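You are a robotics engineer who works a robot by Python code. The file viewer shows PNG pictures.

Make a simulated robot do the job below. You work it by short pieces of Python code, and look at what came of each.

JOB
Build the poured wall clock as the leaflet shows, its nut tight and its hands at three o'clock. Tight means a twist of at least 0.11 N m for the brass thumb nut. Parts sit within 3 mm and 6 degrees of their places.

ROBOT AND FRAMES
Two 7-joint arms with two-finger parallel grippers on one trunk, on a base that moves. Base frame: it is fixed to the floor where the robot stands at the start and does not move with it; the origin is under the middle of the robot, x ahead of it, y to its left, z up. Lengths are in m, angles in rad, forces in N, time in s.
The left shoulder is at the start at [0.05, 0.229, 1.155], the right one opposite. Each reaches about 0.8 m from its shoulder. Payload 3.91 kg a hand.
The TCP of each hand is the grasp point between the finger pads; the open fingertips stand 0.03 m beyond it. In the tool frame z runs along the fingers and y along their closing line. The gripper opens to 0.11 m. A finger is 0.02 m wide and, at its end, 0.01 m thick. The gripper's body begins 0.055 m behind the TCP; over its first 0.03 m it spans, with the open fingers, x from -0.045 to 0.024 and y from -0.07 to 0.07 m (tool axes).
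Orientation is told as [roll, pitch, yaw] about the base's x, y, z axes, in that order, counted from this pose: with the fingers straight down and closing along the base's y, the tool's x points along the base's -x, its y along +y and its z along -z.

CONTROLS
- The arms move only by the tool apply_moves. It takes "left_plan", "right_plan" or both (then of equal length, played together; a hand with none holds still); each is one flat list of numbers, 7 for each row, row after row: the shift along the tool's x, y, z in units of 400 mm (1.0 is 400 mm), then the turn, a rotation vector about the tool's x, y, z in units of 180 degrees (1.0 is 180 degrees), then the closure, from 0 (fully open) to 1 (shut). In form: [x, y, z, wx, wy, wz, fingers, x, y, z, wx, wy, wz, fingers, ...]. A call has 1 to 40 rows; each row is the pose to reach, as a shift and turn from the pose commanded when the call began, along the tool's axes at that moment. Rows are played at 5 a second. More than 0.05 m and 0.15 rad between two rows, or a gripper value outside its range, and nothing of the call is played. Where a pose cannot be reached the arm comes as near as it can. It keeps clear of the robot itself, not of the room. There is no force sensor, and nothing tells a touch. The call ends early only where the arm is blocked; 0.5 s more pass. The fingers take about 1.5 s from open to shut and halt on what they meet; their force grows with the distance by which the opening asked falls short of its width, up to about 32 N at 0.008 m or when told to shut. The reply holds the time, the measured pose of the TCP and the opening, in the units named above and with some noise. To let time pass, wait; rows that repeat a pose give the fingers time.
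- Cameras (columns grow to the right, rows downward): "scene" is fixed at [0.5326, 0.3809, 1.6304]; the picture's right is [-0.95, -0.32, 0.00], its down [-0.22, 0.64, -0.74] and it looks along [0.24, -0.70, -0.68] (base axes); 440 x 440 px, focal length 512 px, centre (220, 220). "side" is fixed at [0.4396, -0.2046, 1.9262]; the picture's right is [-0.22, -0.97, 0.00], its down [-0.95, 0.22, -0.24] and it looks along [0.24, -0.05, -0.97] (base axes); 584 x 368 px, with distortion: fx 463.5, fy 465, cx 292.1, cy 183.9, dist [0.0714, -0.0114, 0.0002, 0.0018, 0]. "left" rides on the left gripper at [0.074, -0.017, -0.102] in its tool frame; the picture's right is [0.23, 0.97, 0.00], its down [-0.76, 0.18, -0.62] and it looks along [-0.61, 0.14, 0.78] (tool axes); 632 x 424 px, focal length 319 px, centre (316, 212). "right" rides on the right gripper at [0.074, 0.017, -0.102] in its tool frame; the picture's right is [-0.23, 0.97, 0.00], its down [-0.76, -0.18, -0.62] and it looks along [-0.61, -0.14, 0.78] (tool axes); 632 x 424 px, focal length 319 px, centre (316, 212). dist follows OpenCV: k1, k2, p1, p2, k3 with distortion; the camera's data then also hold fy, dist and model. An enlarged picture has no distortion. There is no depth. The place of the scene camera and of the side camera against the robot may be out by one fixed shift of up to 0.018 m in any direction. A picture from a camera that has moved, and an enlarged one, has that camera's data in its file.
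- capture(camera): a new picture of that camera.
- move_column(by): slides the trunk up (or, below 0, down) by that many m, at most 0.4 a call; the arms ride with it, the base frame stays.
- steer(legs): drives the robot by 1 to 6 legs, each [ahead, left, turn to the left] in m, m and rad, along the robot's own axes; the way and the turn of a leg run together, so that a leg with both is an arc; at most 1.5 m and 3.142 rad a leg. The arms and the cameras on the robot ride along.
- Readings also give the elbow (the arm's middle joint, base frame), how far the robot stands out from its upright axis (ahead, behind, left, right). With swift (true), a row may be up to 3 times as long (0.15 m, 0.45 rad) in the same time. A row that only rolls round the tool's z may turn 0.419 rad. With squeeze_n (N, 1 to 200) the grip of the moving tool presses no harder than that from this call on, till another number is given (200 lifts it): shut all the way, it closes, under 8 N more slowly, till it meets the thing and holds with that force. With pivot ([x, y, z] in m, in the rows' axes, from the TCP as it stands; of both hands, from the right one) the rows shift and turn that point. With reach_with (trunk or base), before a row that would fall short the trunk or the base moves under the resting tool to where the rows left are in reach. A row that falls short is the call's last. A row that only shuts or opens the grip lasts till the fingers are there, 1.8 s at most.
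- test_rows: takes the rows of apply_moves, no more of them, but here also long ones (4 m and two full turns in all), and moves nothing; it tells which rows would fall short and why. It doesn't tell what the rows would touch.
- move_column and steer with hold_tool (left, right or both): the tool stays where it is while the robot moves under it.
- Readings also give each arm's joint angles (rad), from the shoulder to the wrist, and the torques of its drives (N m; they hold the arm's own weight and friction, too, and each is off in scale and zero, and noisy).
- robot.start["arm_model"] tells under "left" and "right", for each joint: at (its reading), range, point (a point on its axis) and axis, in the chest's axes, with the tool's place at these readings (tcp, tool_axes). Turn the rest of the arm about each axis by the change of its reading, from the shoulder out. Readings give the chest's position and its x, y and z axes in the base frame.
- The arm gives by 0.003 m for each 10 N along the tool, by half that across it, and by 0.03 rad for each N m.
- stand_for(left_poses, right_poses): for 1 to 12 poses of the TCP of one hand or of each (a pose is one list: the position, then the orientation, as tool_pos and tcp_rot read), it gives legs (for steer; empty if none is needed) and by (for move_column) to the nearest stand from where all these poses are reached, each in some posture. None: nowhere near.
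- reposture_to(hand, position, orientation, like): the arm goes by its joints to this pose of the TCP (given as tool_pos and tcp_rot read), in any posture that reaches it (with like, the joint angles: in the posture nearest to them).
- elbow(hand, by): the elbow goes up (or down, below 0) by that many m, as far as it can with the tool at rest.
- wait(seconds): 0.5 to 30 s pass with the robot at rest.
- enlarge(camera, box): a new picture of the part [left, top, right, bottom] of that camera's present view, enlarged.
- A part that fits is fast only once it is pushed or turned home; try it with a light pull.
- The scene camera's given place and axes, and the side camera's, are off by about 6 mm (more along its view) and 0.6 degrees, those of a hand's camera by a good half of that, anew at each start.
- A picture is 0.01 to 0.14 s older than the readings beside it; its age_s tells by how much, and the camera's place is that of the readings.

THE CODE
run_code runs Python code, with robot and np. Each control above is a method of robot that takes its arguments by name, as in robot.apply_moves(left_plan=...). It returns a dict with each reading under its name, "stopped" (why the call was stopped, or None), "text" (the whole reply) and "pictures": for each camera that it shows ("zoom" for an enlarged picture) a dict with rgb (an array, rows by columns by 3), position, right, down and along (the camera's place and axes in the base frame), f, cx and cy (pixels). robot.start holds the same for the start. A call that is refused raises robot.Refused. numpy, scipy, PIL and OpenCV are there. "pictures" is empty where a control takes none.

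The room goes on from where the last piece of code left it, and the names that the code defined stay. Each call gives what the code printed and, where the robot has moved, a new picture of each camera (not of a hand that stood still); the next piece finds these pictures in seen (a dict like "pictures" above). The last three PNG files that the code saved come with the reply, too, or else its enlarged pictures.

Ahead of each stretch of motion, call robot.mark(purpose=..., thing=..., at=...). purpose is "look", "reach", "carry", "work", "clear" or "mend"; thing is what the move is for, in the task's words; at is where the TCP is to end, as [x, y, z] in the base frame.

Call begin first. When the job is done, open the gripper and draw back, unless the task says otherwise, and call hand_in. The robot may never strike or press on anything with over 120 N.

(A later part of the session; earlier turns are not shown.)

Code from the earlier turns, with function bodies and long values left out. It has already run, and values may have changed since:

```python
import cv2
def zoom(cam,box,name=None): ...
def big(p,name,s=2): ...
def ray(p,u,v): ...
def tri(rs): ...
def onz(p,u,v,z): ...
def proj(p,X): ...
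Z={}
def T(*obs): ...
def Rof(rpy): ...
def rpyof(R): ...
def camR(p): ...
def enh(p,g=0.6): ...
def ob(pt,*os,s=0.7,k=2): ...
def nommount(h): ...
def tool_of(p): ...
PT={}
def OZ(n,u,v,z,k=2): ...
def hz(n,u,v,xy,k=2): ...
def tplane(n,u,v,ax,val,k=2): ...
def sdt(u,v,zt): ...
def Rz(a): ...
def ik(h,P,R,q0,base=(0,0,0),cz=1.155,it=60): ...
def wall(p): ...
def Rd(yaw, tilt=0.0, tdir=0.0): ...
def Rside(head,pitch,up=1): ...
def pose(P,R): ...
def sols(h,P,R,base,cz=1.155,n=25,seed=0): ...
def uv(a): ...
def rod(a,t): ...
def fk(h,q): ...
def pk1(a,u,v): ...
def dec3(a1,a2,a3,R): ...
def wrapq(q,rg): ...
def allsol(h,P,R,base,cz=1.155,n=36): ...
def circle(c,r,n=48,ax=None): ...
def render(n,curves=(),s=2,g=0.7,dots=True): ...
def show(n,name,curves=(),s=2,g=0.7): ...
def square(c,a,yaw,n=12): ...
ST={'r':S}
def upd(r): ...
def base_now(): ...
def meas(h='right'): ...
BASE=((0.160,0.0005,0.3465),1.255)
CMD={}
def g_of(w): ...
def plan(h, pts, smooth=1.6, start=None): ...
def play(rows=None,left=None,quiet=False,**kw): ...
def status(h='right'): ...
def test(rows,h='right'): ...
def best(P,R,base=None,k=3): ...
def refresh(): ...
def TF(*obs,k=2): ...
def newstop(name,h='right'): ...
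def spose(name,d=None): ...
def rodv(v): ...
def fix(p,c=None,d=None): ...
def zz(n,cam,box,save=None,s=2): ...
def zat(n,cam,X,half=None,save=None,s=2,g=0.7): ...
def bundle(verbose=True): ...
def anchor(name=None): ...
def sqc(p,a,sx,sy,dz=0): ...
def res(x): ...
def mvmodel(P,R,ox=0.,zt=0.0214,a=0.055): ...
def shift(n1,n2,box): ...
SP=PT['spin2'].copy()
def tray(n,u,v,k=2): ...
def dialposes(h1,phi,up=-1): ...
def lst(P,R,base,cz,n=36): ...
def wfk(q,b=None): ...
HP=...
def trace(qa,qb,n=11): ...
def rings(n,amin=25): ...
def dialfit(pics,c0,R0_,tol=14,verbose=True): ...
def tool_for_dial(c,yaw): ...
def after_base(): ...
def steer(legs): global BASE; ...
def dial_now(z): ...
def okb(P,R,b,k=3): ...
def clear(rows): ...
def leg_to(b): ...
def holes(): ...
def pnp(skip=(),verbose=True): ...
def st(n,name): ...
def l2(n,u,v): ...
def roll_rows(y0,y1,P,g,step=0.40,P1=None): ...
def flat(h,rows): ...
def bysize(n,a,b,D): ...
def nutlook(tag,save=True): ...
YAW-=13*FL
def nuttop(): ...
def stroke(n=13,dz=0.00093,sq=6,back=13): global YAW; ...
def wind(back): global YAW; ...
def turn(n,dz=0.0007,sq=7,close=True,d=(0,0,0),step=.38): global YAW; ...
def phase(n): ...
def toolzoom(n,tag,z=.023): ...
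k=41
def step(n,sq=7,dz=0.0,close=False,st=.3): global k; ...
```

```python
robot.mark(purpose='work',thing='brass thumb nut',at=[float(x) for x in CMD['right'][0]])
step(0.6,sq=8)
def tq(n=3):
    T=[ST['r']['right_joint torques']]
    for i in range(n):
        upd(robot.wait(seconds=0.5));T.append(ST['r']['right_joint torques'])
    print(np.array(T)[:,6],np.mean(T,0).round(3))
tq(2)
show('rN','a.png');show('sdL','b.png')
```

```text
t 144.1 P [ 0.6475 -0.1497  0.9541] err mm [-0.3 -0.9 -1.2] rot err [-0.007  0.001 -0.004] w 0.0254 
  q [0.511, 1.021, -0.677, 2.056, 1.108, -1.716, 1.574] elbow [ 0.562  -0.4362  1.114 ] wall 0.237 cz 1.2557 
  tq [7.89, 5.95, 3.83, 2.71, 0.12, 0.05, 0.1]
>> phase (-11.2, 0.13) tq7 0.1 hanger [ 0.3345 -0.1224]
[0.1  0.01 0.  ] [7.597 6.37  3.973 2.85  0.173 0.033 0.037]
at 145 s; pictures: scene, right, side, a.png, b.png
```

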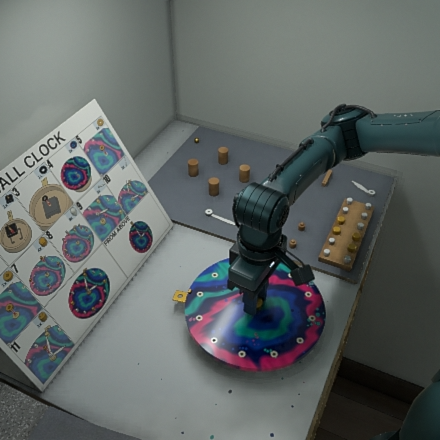

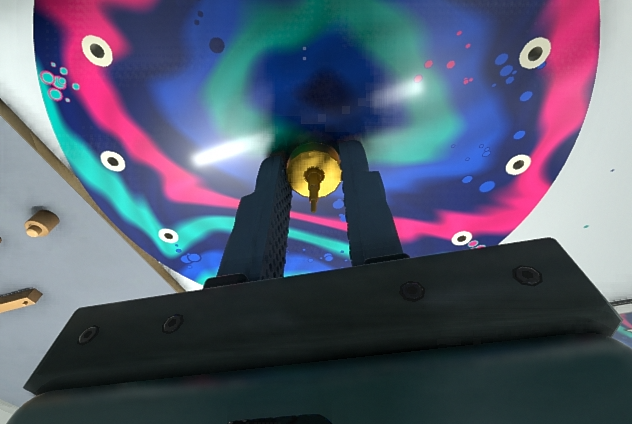

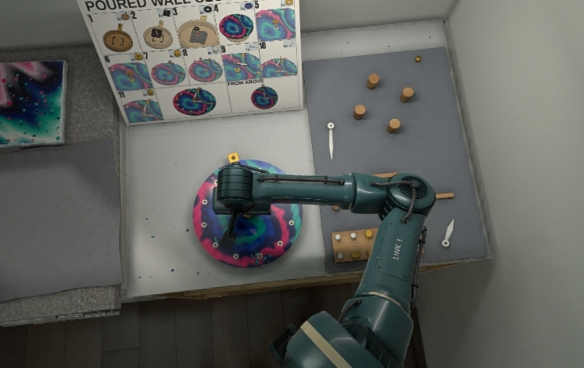

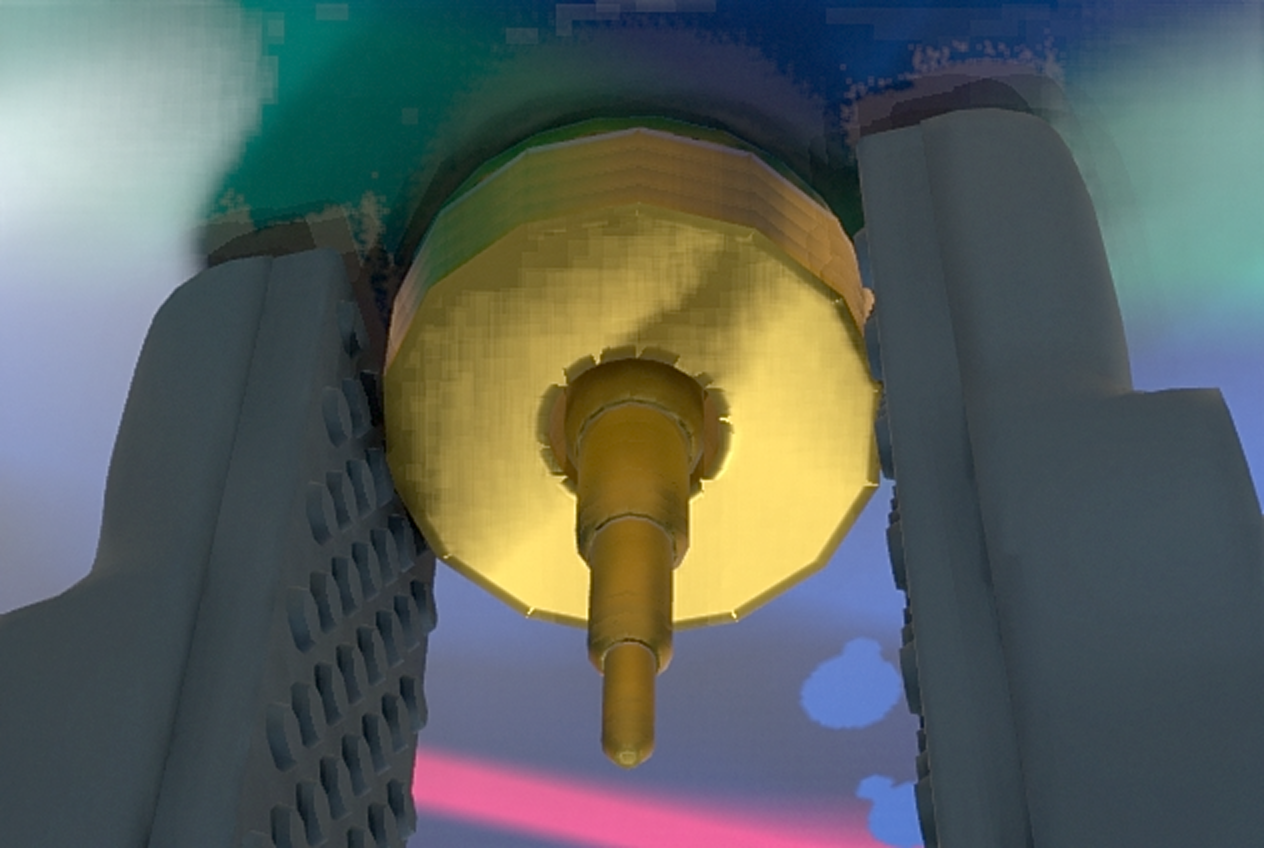

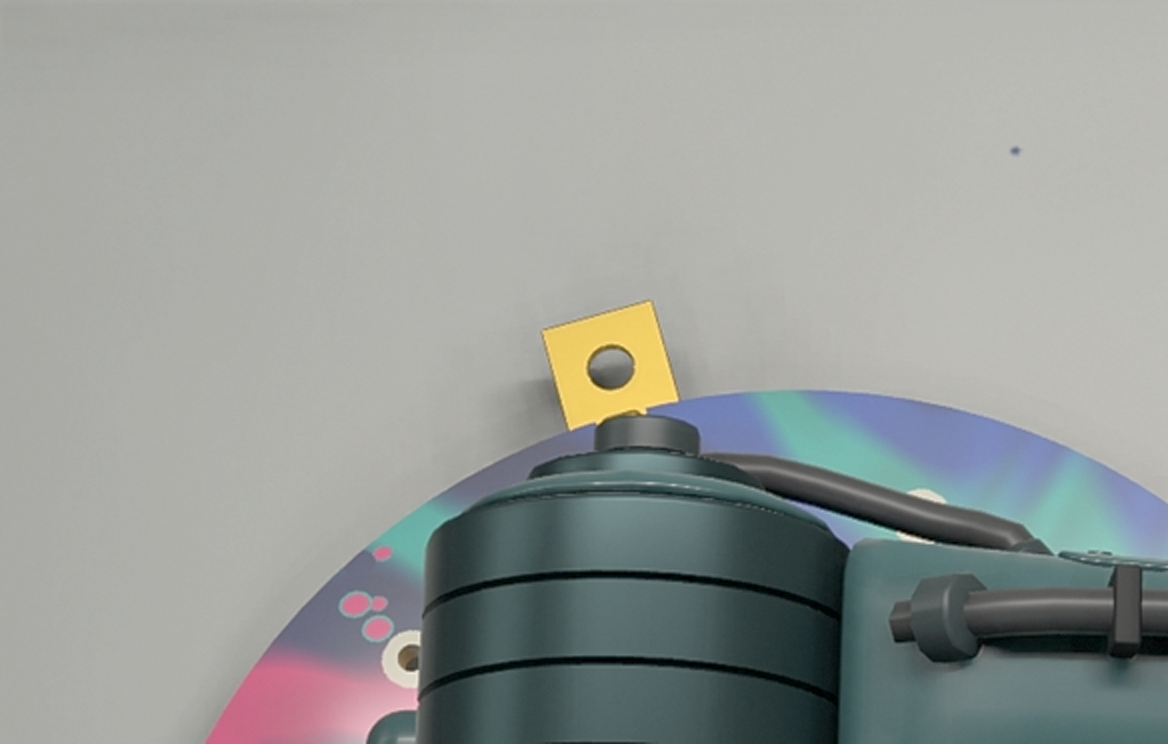

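```python
step(0.6,sq=14,dz=0.001)
show('rN','a.png');show('sdL','b.png')
```

```text
t 145.9 P [ 0.6479 -0.1491  0.954 ] err mm [ 0.1 -0.3 -0.3] rot err [-0.004  0.002 -0.005] w 0.0239 
  q [0.485, 1.005, -0.641, 2.054, 1.094, -1.733, 1.833] elbow [ 0.5628 -0.4343  1.1057] wall 0.239 cz 1.2557 
  tq [6.86, 6.53, 4.3, 2.84, 0.12, -0.13, 0.08]
>> phase (-0.7, 0.13) tq7 0.08 hanger [-0.0059  0.0187]
at 146 s; pictures: scene, right, side, a.png, b.png
```

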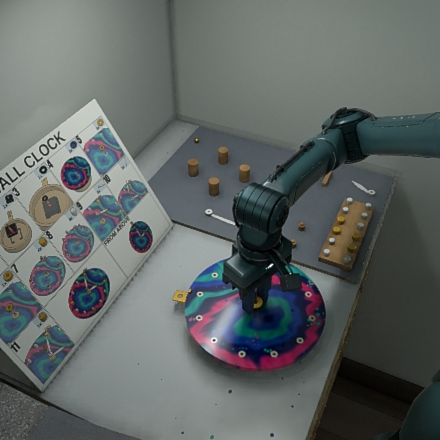

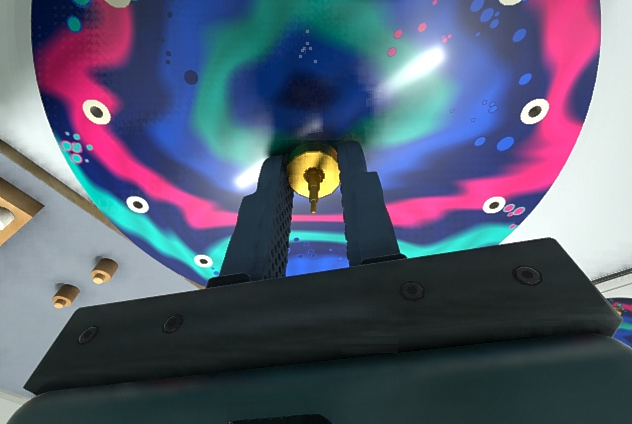

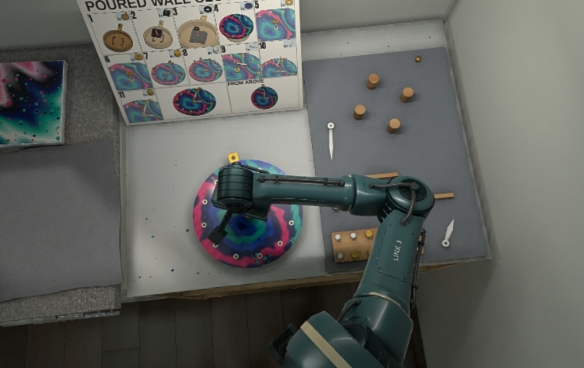

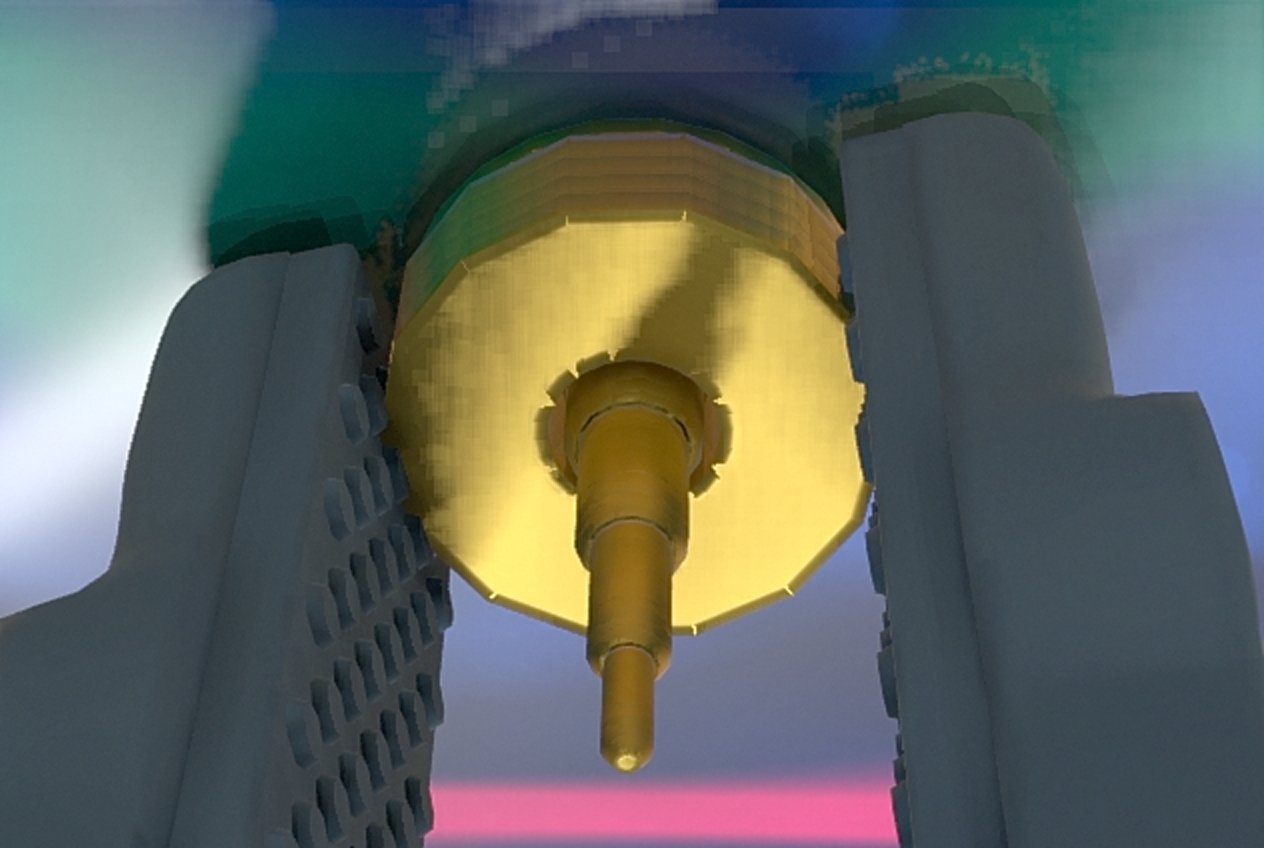

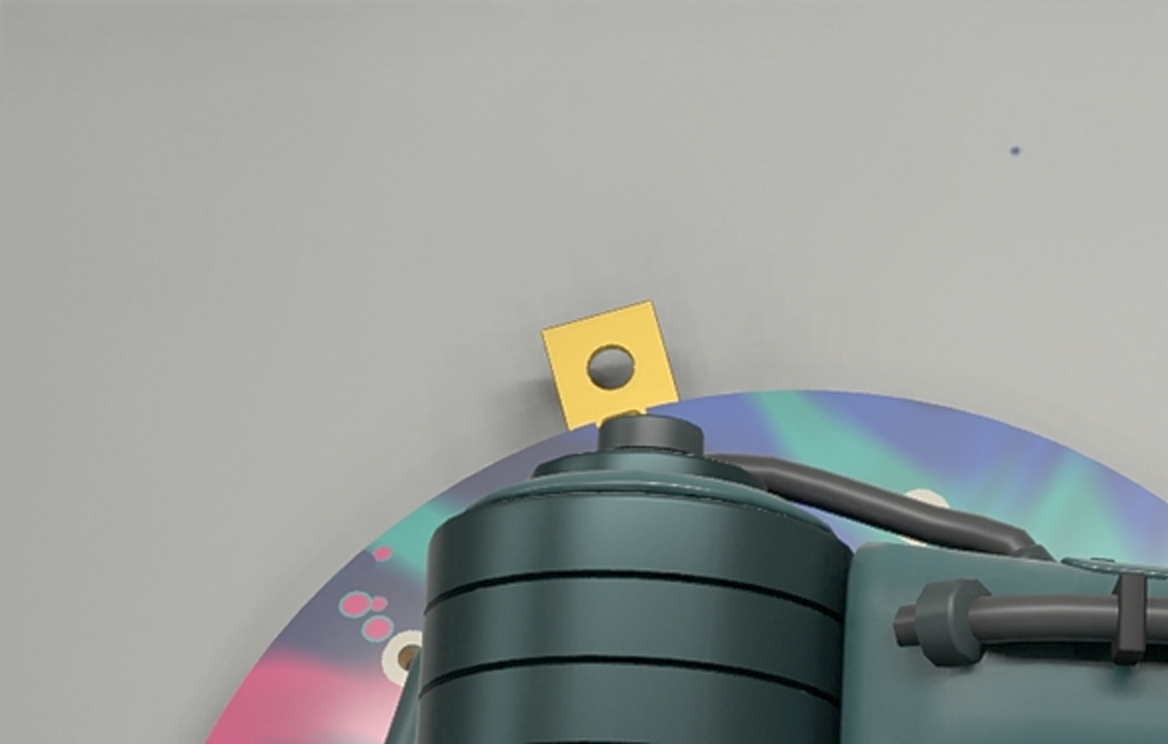

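```python
step(0.3,sq=20,dz=0.0005)
tq(2)
show('rN','a.png');show('sdL','b.png')
```

```text
t 146.7 P [ 0.6478 -0.1492  0.954 ] err mm [-0.  -0.4  0.2] rot err [-0.004  0.003  0.001] w 0.0235 
  q [0.471, 0.995, -0.623, 2.054, 1.087, -1.742, 1.955] elbow [ 0.5611 -0.4332  1.1027] wall 0.24 cz 1.2557 
  tq [6.14, 5.8, 3.7, 2.74, 0.13, 0.04, 0.23]
>> phase (-1.4, 0.12) tq7 0.23 hanger [ 0.0129 -0.0051]
[0.23 0.17 0.12] [6.237 6.177 3.4   2.707 0.193 0.073 0.173]
at 148 s; pictures: scene, right, side, a.png, b.png
```

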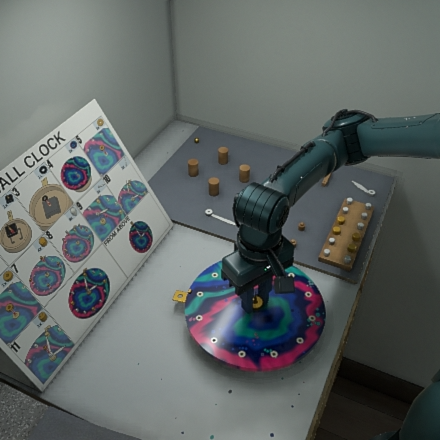

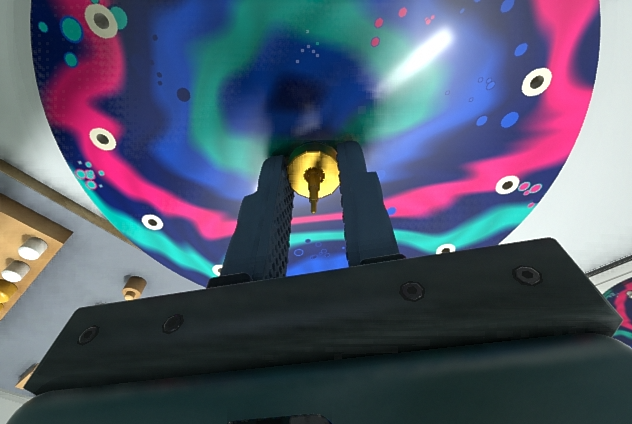

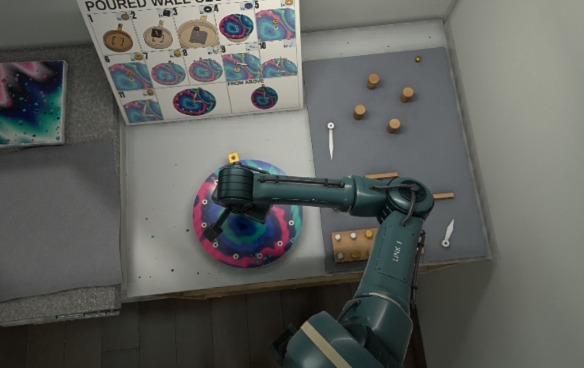

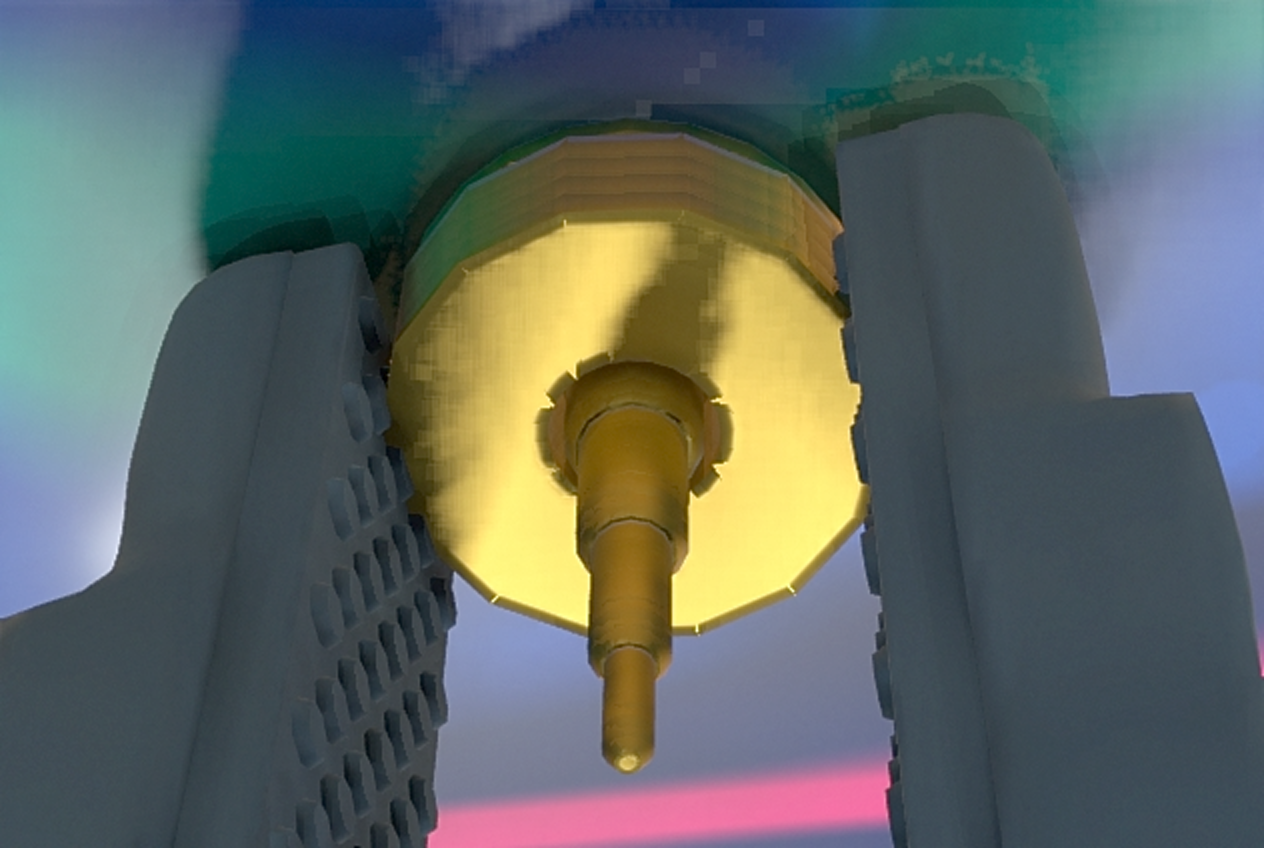

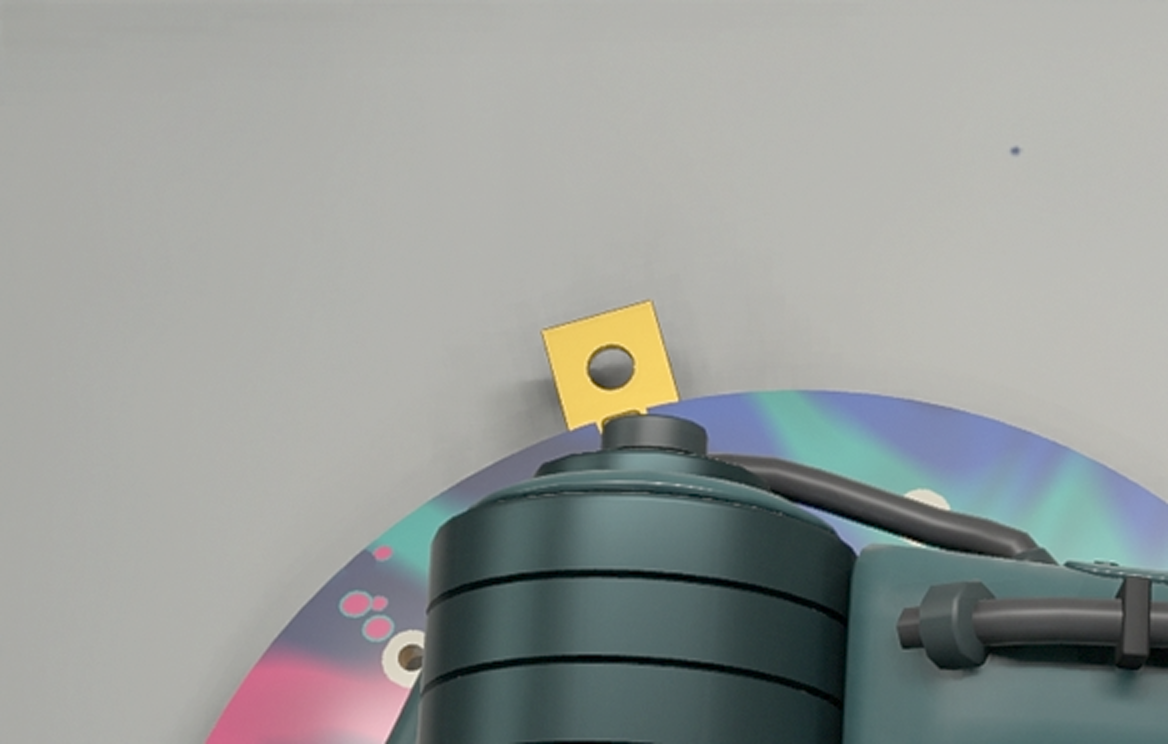

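```python
step(0.7,sq=22,dz=0.0)
tq(2)
show('rN','a.png');show('sdL','b.png')
```

```text
t 148.4 P [ 0.6477 -0.1494  0.9539] err mm [-0.1 -0.6  0.1] rot err [-0.002  0.005  0.005] w 0.0232 
  q [0.44, 0.972, -0.576, 2.056, 1.068, -1.768, 2.25] elbow [ 0.5584 -0.4286  1.094 ] wall 0.245 cz 1.2556 
  tq [7.17, 6.39, 4.15, 2.86, 0.02, 0.02, 0.27]
Traceback (most recent call last):
  File "code95", line 1, in <module>
    step(0.7,sq=22,dz=0.0)
    ~~~~^^^^^^^^^^^^^^^^^^
  File "code87", line 7, in step
    print('>> phase',phase('rN'),'tq7',ST['r']['right_joint torques'][6],'hanger',shift('sdL1','sdL',(520,310,650,400))[0]);Z['sdL1']=dict(Z['sdL'])
                                                                                  ~~~~~^^^^^^^^^^^^^^^^^^^^^^^^^^^^^^^^
  File "code38", line 9, in shift
    return np.array([i-12+sp(*m[j,i-1:i+2]),j-12+sp(*m[j-1:j+2,i])]),m.max()
                          ~~^^^^^^^^^^^^^^^
TypeError: shift.<locals>.sp() missing 1 required positional argument: 'c'
at 148 s; pictures: scene, right, side, 425_zoom.png, 426_zoom.png, 427_zoom.png
```

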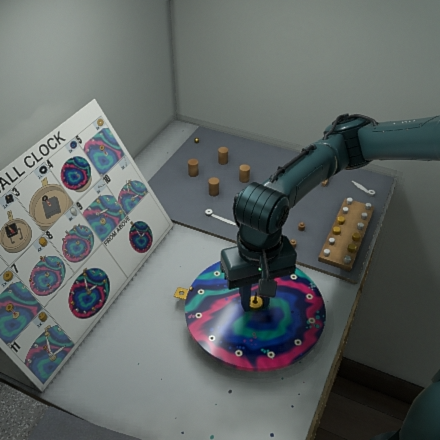

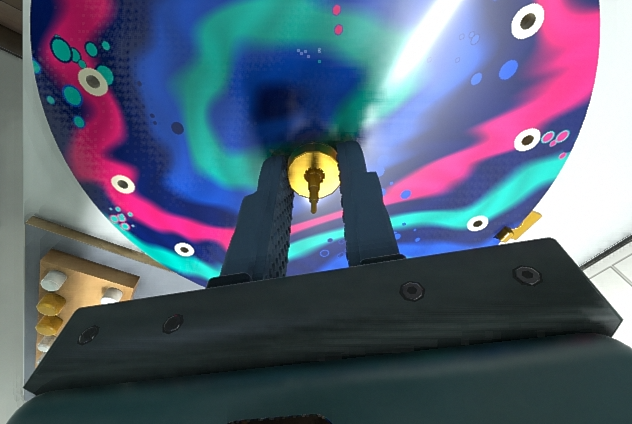

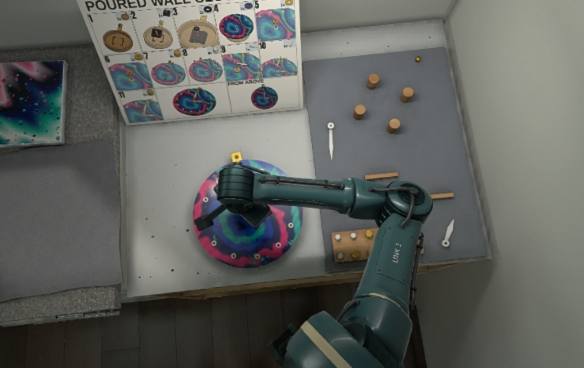

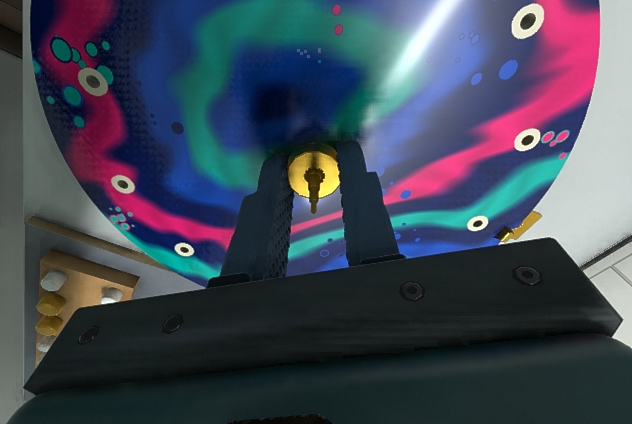

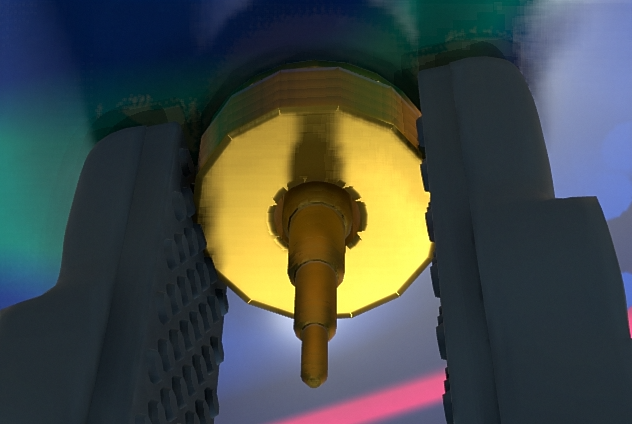

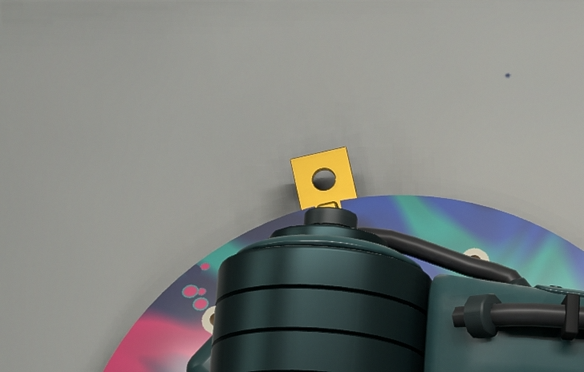

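```python
print(phase('rN'))
tq(2)
print(YAW)
print([ (k,np.round(v,4)) for k,v in PT.items() if k.startswith(('peg','hour','min','cap'))])
print(HP)
```

```text
(-6.2, 0.16)
[0.27 0.15 0.13] [7.363 6.357 4.057 2.917 0.067 0.07  0.183]
-53.9285714285714
[('hourhub', array([ 0.4943, -0.5569,  0.8957])), ('hourtip', array([ 0.5429, -0.5916,  0.8901])), ('minhub', array([ 0.8138, -0.376 ,  0.8967])), ('mintip', array([ 0.7301, -0.3591,  0.8893])), ('pegF_0', array([ 0.5548, -0.329 ,  0.9093])), ('pegF_1', array([ 0.5509, -0.3628,  0.9093])), ('pegF_2', array([ 0.5473, -0.3967,  0.9093])), ('pegF_3', array([ 0.5435, -0.4302,  0.9094])), ('pegF_4', array([ 0.5397, -0.4638,  0.9093])), ('pegF_5', array([ 0.5361, -0.4977,  0.9093])), ('pegN_0', array([ 0.5149, -0.3249,  0.9093])), ('pegN_1', array([ 0.5109, -0.3585,  0.9093])), ('pegN_2', array([ 0.5076, -0.3923,  0.9093])), ('pegN_3', array([ 0.5033, -0.4262,  0.9094])), ('pegN_4', array([ 0.4997, -0.4594,  0.9094])), ('pegN_5', array([ 0.4964, -0.4932,  0.9093])), ('cap', array([ 0.935 , -0.6215,  0.8998]))]
[[-0.01  -0.045  0.03 ]
 [-0.01   0.045  0.03 ]
 [ 0.01  -0.045  0.03 ]
 [ 0.01   0.045  0.03 ]
 [-0.024 -0.054 -0.055]
 [-0.024 -0.054 -0.12 ]
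 [-0.024  0.054 -0.055]
 [-0.024  0.054 -0.12 ]
 [ 0.024 -0.054 -0.055]
 [ 0.024 -0.054 -0.12 ]
 [ 0.024  0.054 -0.055]
 [ 0.024  0.054 -0.12 ]
 [ 0.095 -0.003 -0.085]
 [ 0.095 -0.003 -0.125]
 [ 0.095  0.037 -0.085]
 [ 0.095  0.037 -0.125]
 [-0.046 -0.025 -0.055]
 [-0.046  0.025 -0.055]]
at 149 s; pictures: scene, side
```

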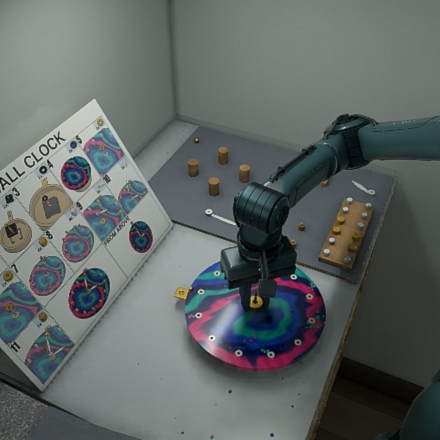

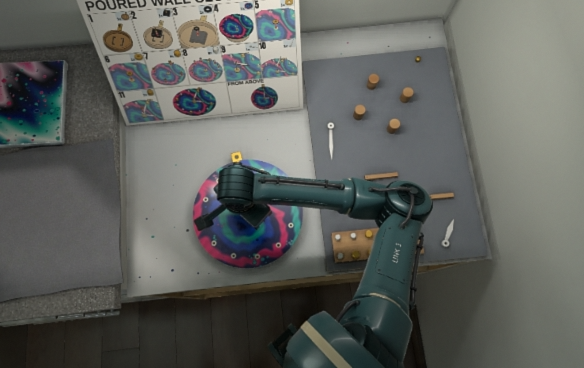

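```python
Z['sdL1']=dict(Z['sdL'])
turn(0.45,dz=0.0018,sq=30,close=False,step=.3)
k+=1;toolzoom('rN','s%d'%k);zat('sdL','side',PT['hole2'],half=49)
print('phase',phase('rN'))
try: print(shift('sdL1','sdL',(590,310,700,400)))
except Exception as e: print('shift big')
tq(1)
show('rN','a.png');show('sdL','b.png')
```

```text
t 150.1 P [ 0.6476 -0.1478  0.9529] err mm [-0.2  1.   0.9] rot err [-0.001  0.003  0.008] w 0.023 
  q [0.421, 0.951, -0.548, 2.056, 1.051, -1.787, 2.44] elbow [ 0.5515 -0.4279  1.0873] wall 0.244 cz 1.2557 
  tq [5.75, 5.8, 2.82, 2.21, 0.07, 0.0, 0.35]
phase (-4.3, 0.18)
shift big
[0.35 0.27] [ 5.59   6.015  2.695  2.15   0.09  -0.035  0.31 ]
at 151 s; pictures: scene, right, side, a.png, b.png
```

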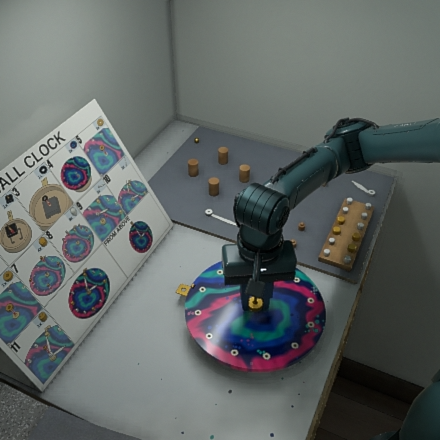

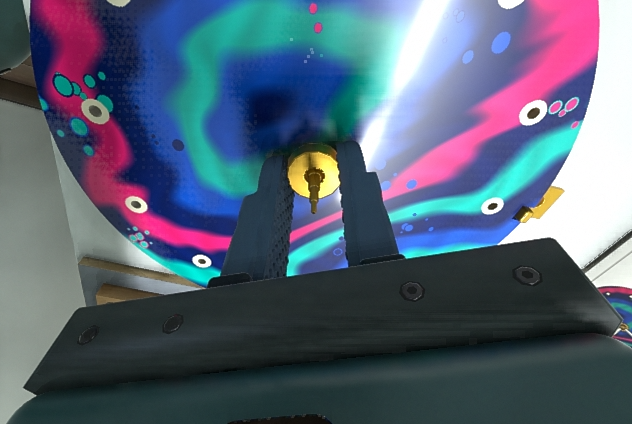

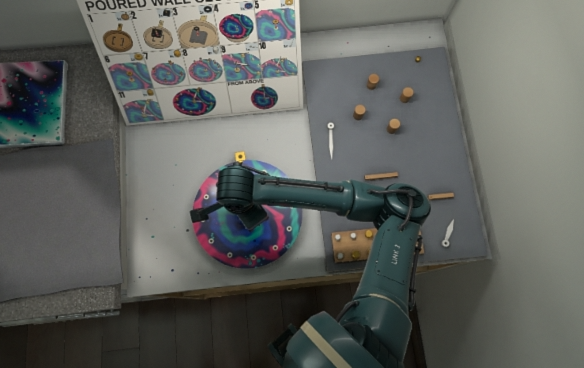

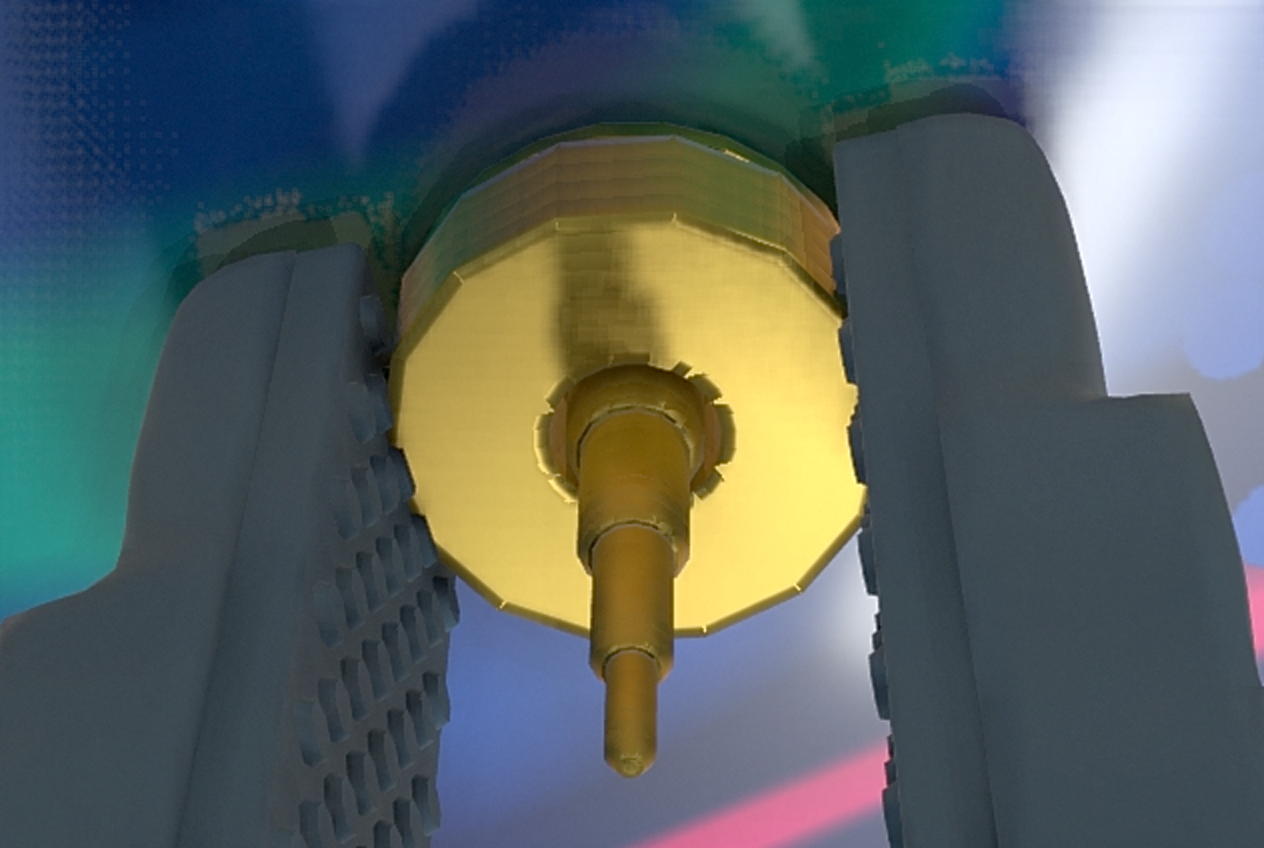

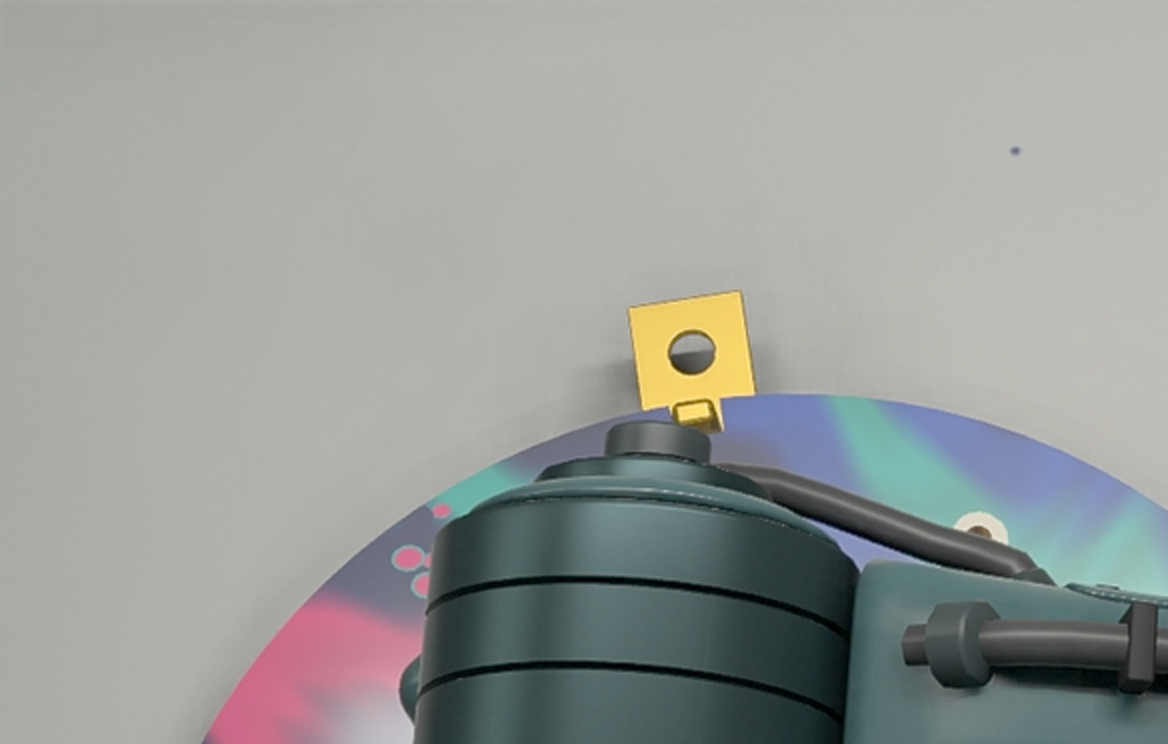

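```python
zz('lf1','side',[110,30,310,130],save='a.png')
zz('lf2','scene',[140,250,330,390],save='b.png')
cz=BASE[1]
poses={'pN0':(PT['pegN_0'],.931,[-6,-50]),'pN5':(PT['pegN_5'],.931,[-6,-50]),'pF0':(PT['pegF_0'],.931,[-6]),'pF5':(PT['pegF_5'],.931,[-6]),
 'h12':([.7455,-.152],.953,[-6]),'h3':([.644,-.246],.953,[-6]),'h6':([.55,-.144],.953,[-6]),'h9':([.652,-.05],.953,[-6]),
 'hour':(PT['hourhub'],.921,[-35.5,144.5]),'min':(PT['minhub'],.921,[168.6,-11.4]),'sp':(SP,.965,[-92,88,-2,178])}
for b in [(0.14,0.0,.35),(0.15,-0.03,.25),(0.13,-0.03,.35),(0.15,-0.05,.15)]:
    print(b)
    for n,(p,z,ys) in poses.items():
        s=''
        for y in ys:
            o=okb([p[0],p[1],z],Rd(y),(b,cz),k=50)
            o=[x for x in o if wall(x[2])>0.08]
            s+=f'  yaw {y}: '+(f'n{len(o)} mg {o[0][0]:.2f} q {np.round(o[0][1],1)} wall {wall(o[0][2]):.2f}' if o else 'none')
        print(' ',n,s)
```

```text
(0.14, 0.0, 0.35)
  pN0   yaw -6: n10 mg 0.31 q [-0.4  2.1 -0.6  2.2 -1.7  0.4 -2. ] wall 0.24  yaw -50: n10 mg 0.31 q [-0.4  2.1 -0.6  2.2 -1.7  0.4 -1.3] wall 0.24
  pN5   yaw -6: n9 mg 0.39 q [-0.3  2.2 -1.1  1.9 -0.3  0.3  2.6] wall 0.23  yaw -50: n13 mg 0.55 q [ 0.8  2.  -1.6  1.9 -1.4  0.7 -2.2] wall 0.15
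  pF0   yaw -6: n8 mg 0.44 q [-0.4  2.  -0.5  2.1 -1.6  0.6 -2.2] wall 0.21
  pF5   yaw -6: n9 mg 0.36 q [-0.5  2.2 -0.9  1.7 -0.3  0.4  2.6] wall 0.24
  h12   yaw -6: n11 mg 0.69 q [ 1.4  0.9 -1.7  1.4 -1.6  1.3 -2.2] wall 0.32
  h3   yaw -6: n11 mg 0.66 q [ 1.4  1.4 -1.7  1.9 -1.7  1.3 -2.2] wall 0.21
  h6   yaw -6: n8 mg 0.31 q [ 0.9  1.2 -1.2  2.2 -1.9  1.5 -1.7] wall 0.23
  h9   yaw -6: n10 mg 0.67 q [ 1.5  0.8 -1.9  1.7 -1.6  1.2 -1.8] wall 0.36
  hour   yaw -35.5: n12 mg 0.37 q [ 1.5  2.1 -2.   1.6 -1.6  1.1 -2.6] wall 0.13  yaw 144.5: n14 mg 0.59 q [ 0.7  2.  -1.6  1.6 -1.1  0.7  0.4] wall 0.15
  min   yaw 168.6: n13 mg 0.57 q [ 1.4  0.9 -1.9  0.6 -1.2  1.2  0.2] wall 0.32  yaw -11.4: n7 mg 0.06 q [ 1.2  0.9 -1.4  0.6 -1.6  1.3 -2.9] wall 0.31
  sp   yaw -92: n9 mg 0.64 q [ 1.6  1.1 -1.9  1.9 -1.7  1.2 -0.4] wall 0.27  yaw 88: n9 mg 0.35 q [ 0.8  1.  -0.9  1.9 -2.   1.7  2.6] wall 0.27  yaw -2: n9 mg 0.64 q [ 1.6  1.1 -1.9  1.9 -1.7  1.2 -2. ] wall 0.27  yaw 178: n9 mg 0.64 q [ 1.6  1.1 -1.9  1.9 -1.7  1.2  1.2] wall 0.27
(0.15, -0.03, 0.25)
  pN0   yaw -6: n12 mg 0.28 q [-0.5  1.2  0.1  2.2 -2.   1.5 -2.2] wall 0.11  yaw -50: n12 mg 0.28 q [-0.5  1.2  0.1  2.2 -2.   1.5 -1.4] wall 0.11
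  pN5   yaw -6: n11 mg 0.27 q [ 0.7  1.9 -1.4  2.  -1.6  0.8 -2.7] wall 0.10  yaw -50: n14 mg 0.56 q [ 0.3  2.  -1.2  2.  -1.5  0.7 -2. ] wall 0.11
  pF0   yaw -6: n12 mg 0.42 q [-0.2  1.2 -0.1  2.1 -2.   1.5 -2.3] wall 0.12
  pF5   yaw -6: n11 mg 0.26 q [-0.7  2.3 -0.7  1.8 -0.2  0.3  2.7] wall 0.22
  h12   yaw -6: n13 mg 0.69 q [ 1.4  0.7 -1.7  1.3 -1.6  1.3 -2.2] wall 0.31
  h3   yaw -6: n11 mg 0.69 q [ 1.5  1.1 -1.9  1.8 -1.7  1.2 -2.1] wall 0.19
  h6   yaw -6: n9 mg 0.38 q [ 1.2  1.  -1.5  2.1 -1.9  1.5 -1.6] wall 0.23
  h9   yaw -6: n11 mg 0.67 q [ 1.5  0.6 -1.9  1.6 -1.6  1.2 -1.7] wall 0.36
  hour   yaw -35.5: n13 mg 0.53 q [ 1.4  1.9 -1.9  1.7 -1.6  1.  -2.5] wall 0.09  yaw 144.5: n14 mg 0.66 q [ 0.6  1.9 -1.4  1.7 -1.4  0.8  0.6] wall 0.10
  min   yaw 168.6: n13 mg 0.59 q [ 1.4  0.8 -1.9  0.6 -1.2  1.2  0.3] wall 0.29  yaw -11.4: n11 mg 0.15 q [ 1.3  0.8 -1.5  0.6 -1.6  1.3 -2.9] wall 0.29
  sp   yaw -92: n10 mg 0.63 q [ 1.4  0.9 -1.7  1.8 -1.7  1.4 -0.4] wall 0.26  yaw 88: n10 mg 0.31 q [ 1.   0.8 -1.1  1.8 -1.9  1.6  2.7] wall 0.26  yaw -2: n10 mg 0.63 q [ 1.4  0.9 -1.7  1.8 -1.7  1.4 -1.9] wall 0.26  yaw 178: n10 mg 0.63 q [ 1.4  0.9 -1.7  1.8 -1.7  1.4  1.2] wall 0.26
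(0.13, -0.03, 0.35)
  pN0   yaw -6: n8 mg 0.30 q [-0.6  2.2 -0.4  2.2 -1.7  0.4 -1.9] wall 0.23  yaw -50: n8 mg 0.30 q [-0.6  2.2 -0.4  2.2 -1.7  0.4 -1.1] wall 0.23
  pN5   yaw -6: n11 mg 0.34 q [-0.5  2.2 -0.9  1.9 -0.3  0.2  2.6] wall 0.22  yaw -50: n14 mg 0.57 q [ 0.9  2.  -1.7  1.9 -1.6  0.9 -2. ] wall 0.11
  pF0   yaw -6: n10 mg 0.43 q [-0.5  1.2  0.3  2.1 -2.   1.5 -2.3] wall 0.13
  pF5   yaw -6: n10 mg 0.30 q [-0.5  2.2 -0.8  1.8 -0.3  0.3  2.7] wall 0.23
  h12   yaw -6: n13 mg 0.68 q [ 1.4  0.8 -1.7  1.3 -1.6  1.3 -2.2] wall 0.31
  h3   yaw -6: n11 mg 0.69 q [ 1.4  1.3 -1.8  1.8 -1.7  1.3 -2.1] wall 0.20
  h6   yaw -6: n7 mg 0.37 q [ 1.   1.1 -1.4  2.1 -1.9  1.5 -1.7] wall 0.23
  h9   yaw -6: n10 mg 0.69 q [ 1.5  0.7 -1.9  1.6 -1.6  1.2 -1.8] wall 0.35
  hour   yaw -35.5: n13 mg 0.48 q [ 1.5  2.  -2.   1.7 -1.6  1.  -2.5] wall 0.10  yaw 144.5: n14 mg 0.59 q [ 0.5  2.  -1.5  1.7 -1.2  0.7  0.5] wall 0.12
  min   yaw 168.6: n13 mg 0.55 q [ 1.4  0.9 -1.9  0.6 -1.2  1.2  0.2] wall 0.30  yaw -11.4: n10 mg 0.11 q [ 1.2  0.9 -1.4  0.6 -1.6  1.3 -2.9] wall 0.30
  sp   yaw -92: n9 mg 0.66 q [ 1.6  1.  -1.9  1.8 -1.6  1.3 -0.4] wall 0.27  yaw 88: n9 mg 0.34 q [ 0.9  0.9 -1.   1.8 -2.   1.7  2.7] wall 0.26  yaw -2: n9 mg 0.66 q [ 1.6  1.  -1.9  1.8 -1.6  1.3 -2. ] wall 0.27  yaw 178: n9 mg 0.66 q [ 1.6  1.  -1.9  1.8 -1.6  1.3  1.2] wall 0.27
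(0.15, -0.05, 0.15)
  pN0   yaw -6: n11 mg 0.33 q [ 0.3  1.3 -0.6  2.2 -2.   1.5 -2.1] wall 0.09  yaw -50: n11 mg 0.33 q [ 0.3  1.3 -0.6  2.2 -2.   1.5 -1.3] wall 0.09
  pN5   yaw -6: n4 mg 0.38 q [-0.2  2.  -0.6  2.  -1.5  0.7 -2.6] wall 0.09  yaw -50: n6 mg 0.54 q [-0.2  2.  -0.6  2.  -1.5  0.7 -1.9] wall 0.09
  pF0   yaw -6: n10 mg 0.47 q [ 0.5  1.2 -0.8  2.  -2.   1.5 -2.2] wall 0.11
  pF5   yaw -6: n5 mg 0.34 q [-0.3  1.8 -0.4  1.8 -1.5  0.9 -2.7] wall 0.08
  h12   yaw -6: n13 mg 0.68 q [ 1.4  0.5 -1.7  1.1 -1.6  1.3 -2.2] wall 0.32
  h3   yaw -6: n10 mg 0.70 q [ 1.5  0.9 -1.9  1.7 -1.7  1.2 -2.1] wall 0.19
  h6   yaw -6: n10 mg 0.49 q [ 1.3  0.8 -1.6  2.  -1.9  1.5 -1.6] wall 0.23
  h9   yaw -6: n12 mg 0.68 q [ 1.5  0.4 -1.9  1.4 -1.6  1.2 -1.8] wall 0.36
  hour   yaw -35.5: n8 mg 0.55 q [-0.2  2.  -0.7  1.8 -1.2  0.6 -2.4] wall 0.09  yaw 144.5: n9 mg 0.60 q [-0.2  2.  -0.7  1.8 -1.2  0.6  0.7] wall 0.09
  min   yaw 168.6: n13 mg 0.32 q [ 1.2  0.5 -0.9  0.4 -2.1  1.4  0.2] wall 0.32  yaw -11.4: n10 mg 0.07 q [ 1.3  0.5 -1.5  0.4 -1.6  1.3 -2.9] wall 0.31
  sp   yaw -92: n10 mg 0.65 q [ 1.6  0.6 -1.9  1.7 -1.6  1.2 -0.4] wall 0.27  yaw 88: n10 mg 0.31 q [ 1.1  0.7 -1.3  1.7 -1.9  1.6  2.7] wall 0.26  yaw -2: n10 mg 0.65 q [ 1.6  0.6 -1.9  1.7 -1.6  1.2 -2. ] wall 0.27  yaw 178: n10 mg 0.65 q [ 1.6  0.6 -1.9  1.7 -1.6  1.2  1.2] wall 0.27
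at 151 s; pictures: a.png, b.png
```

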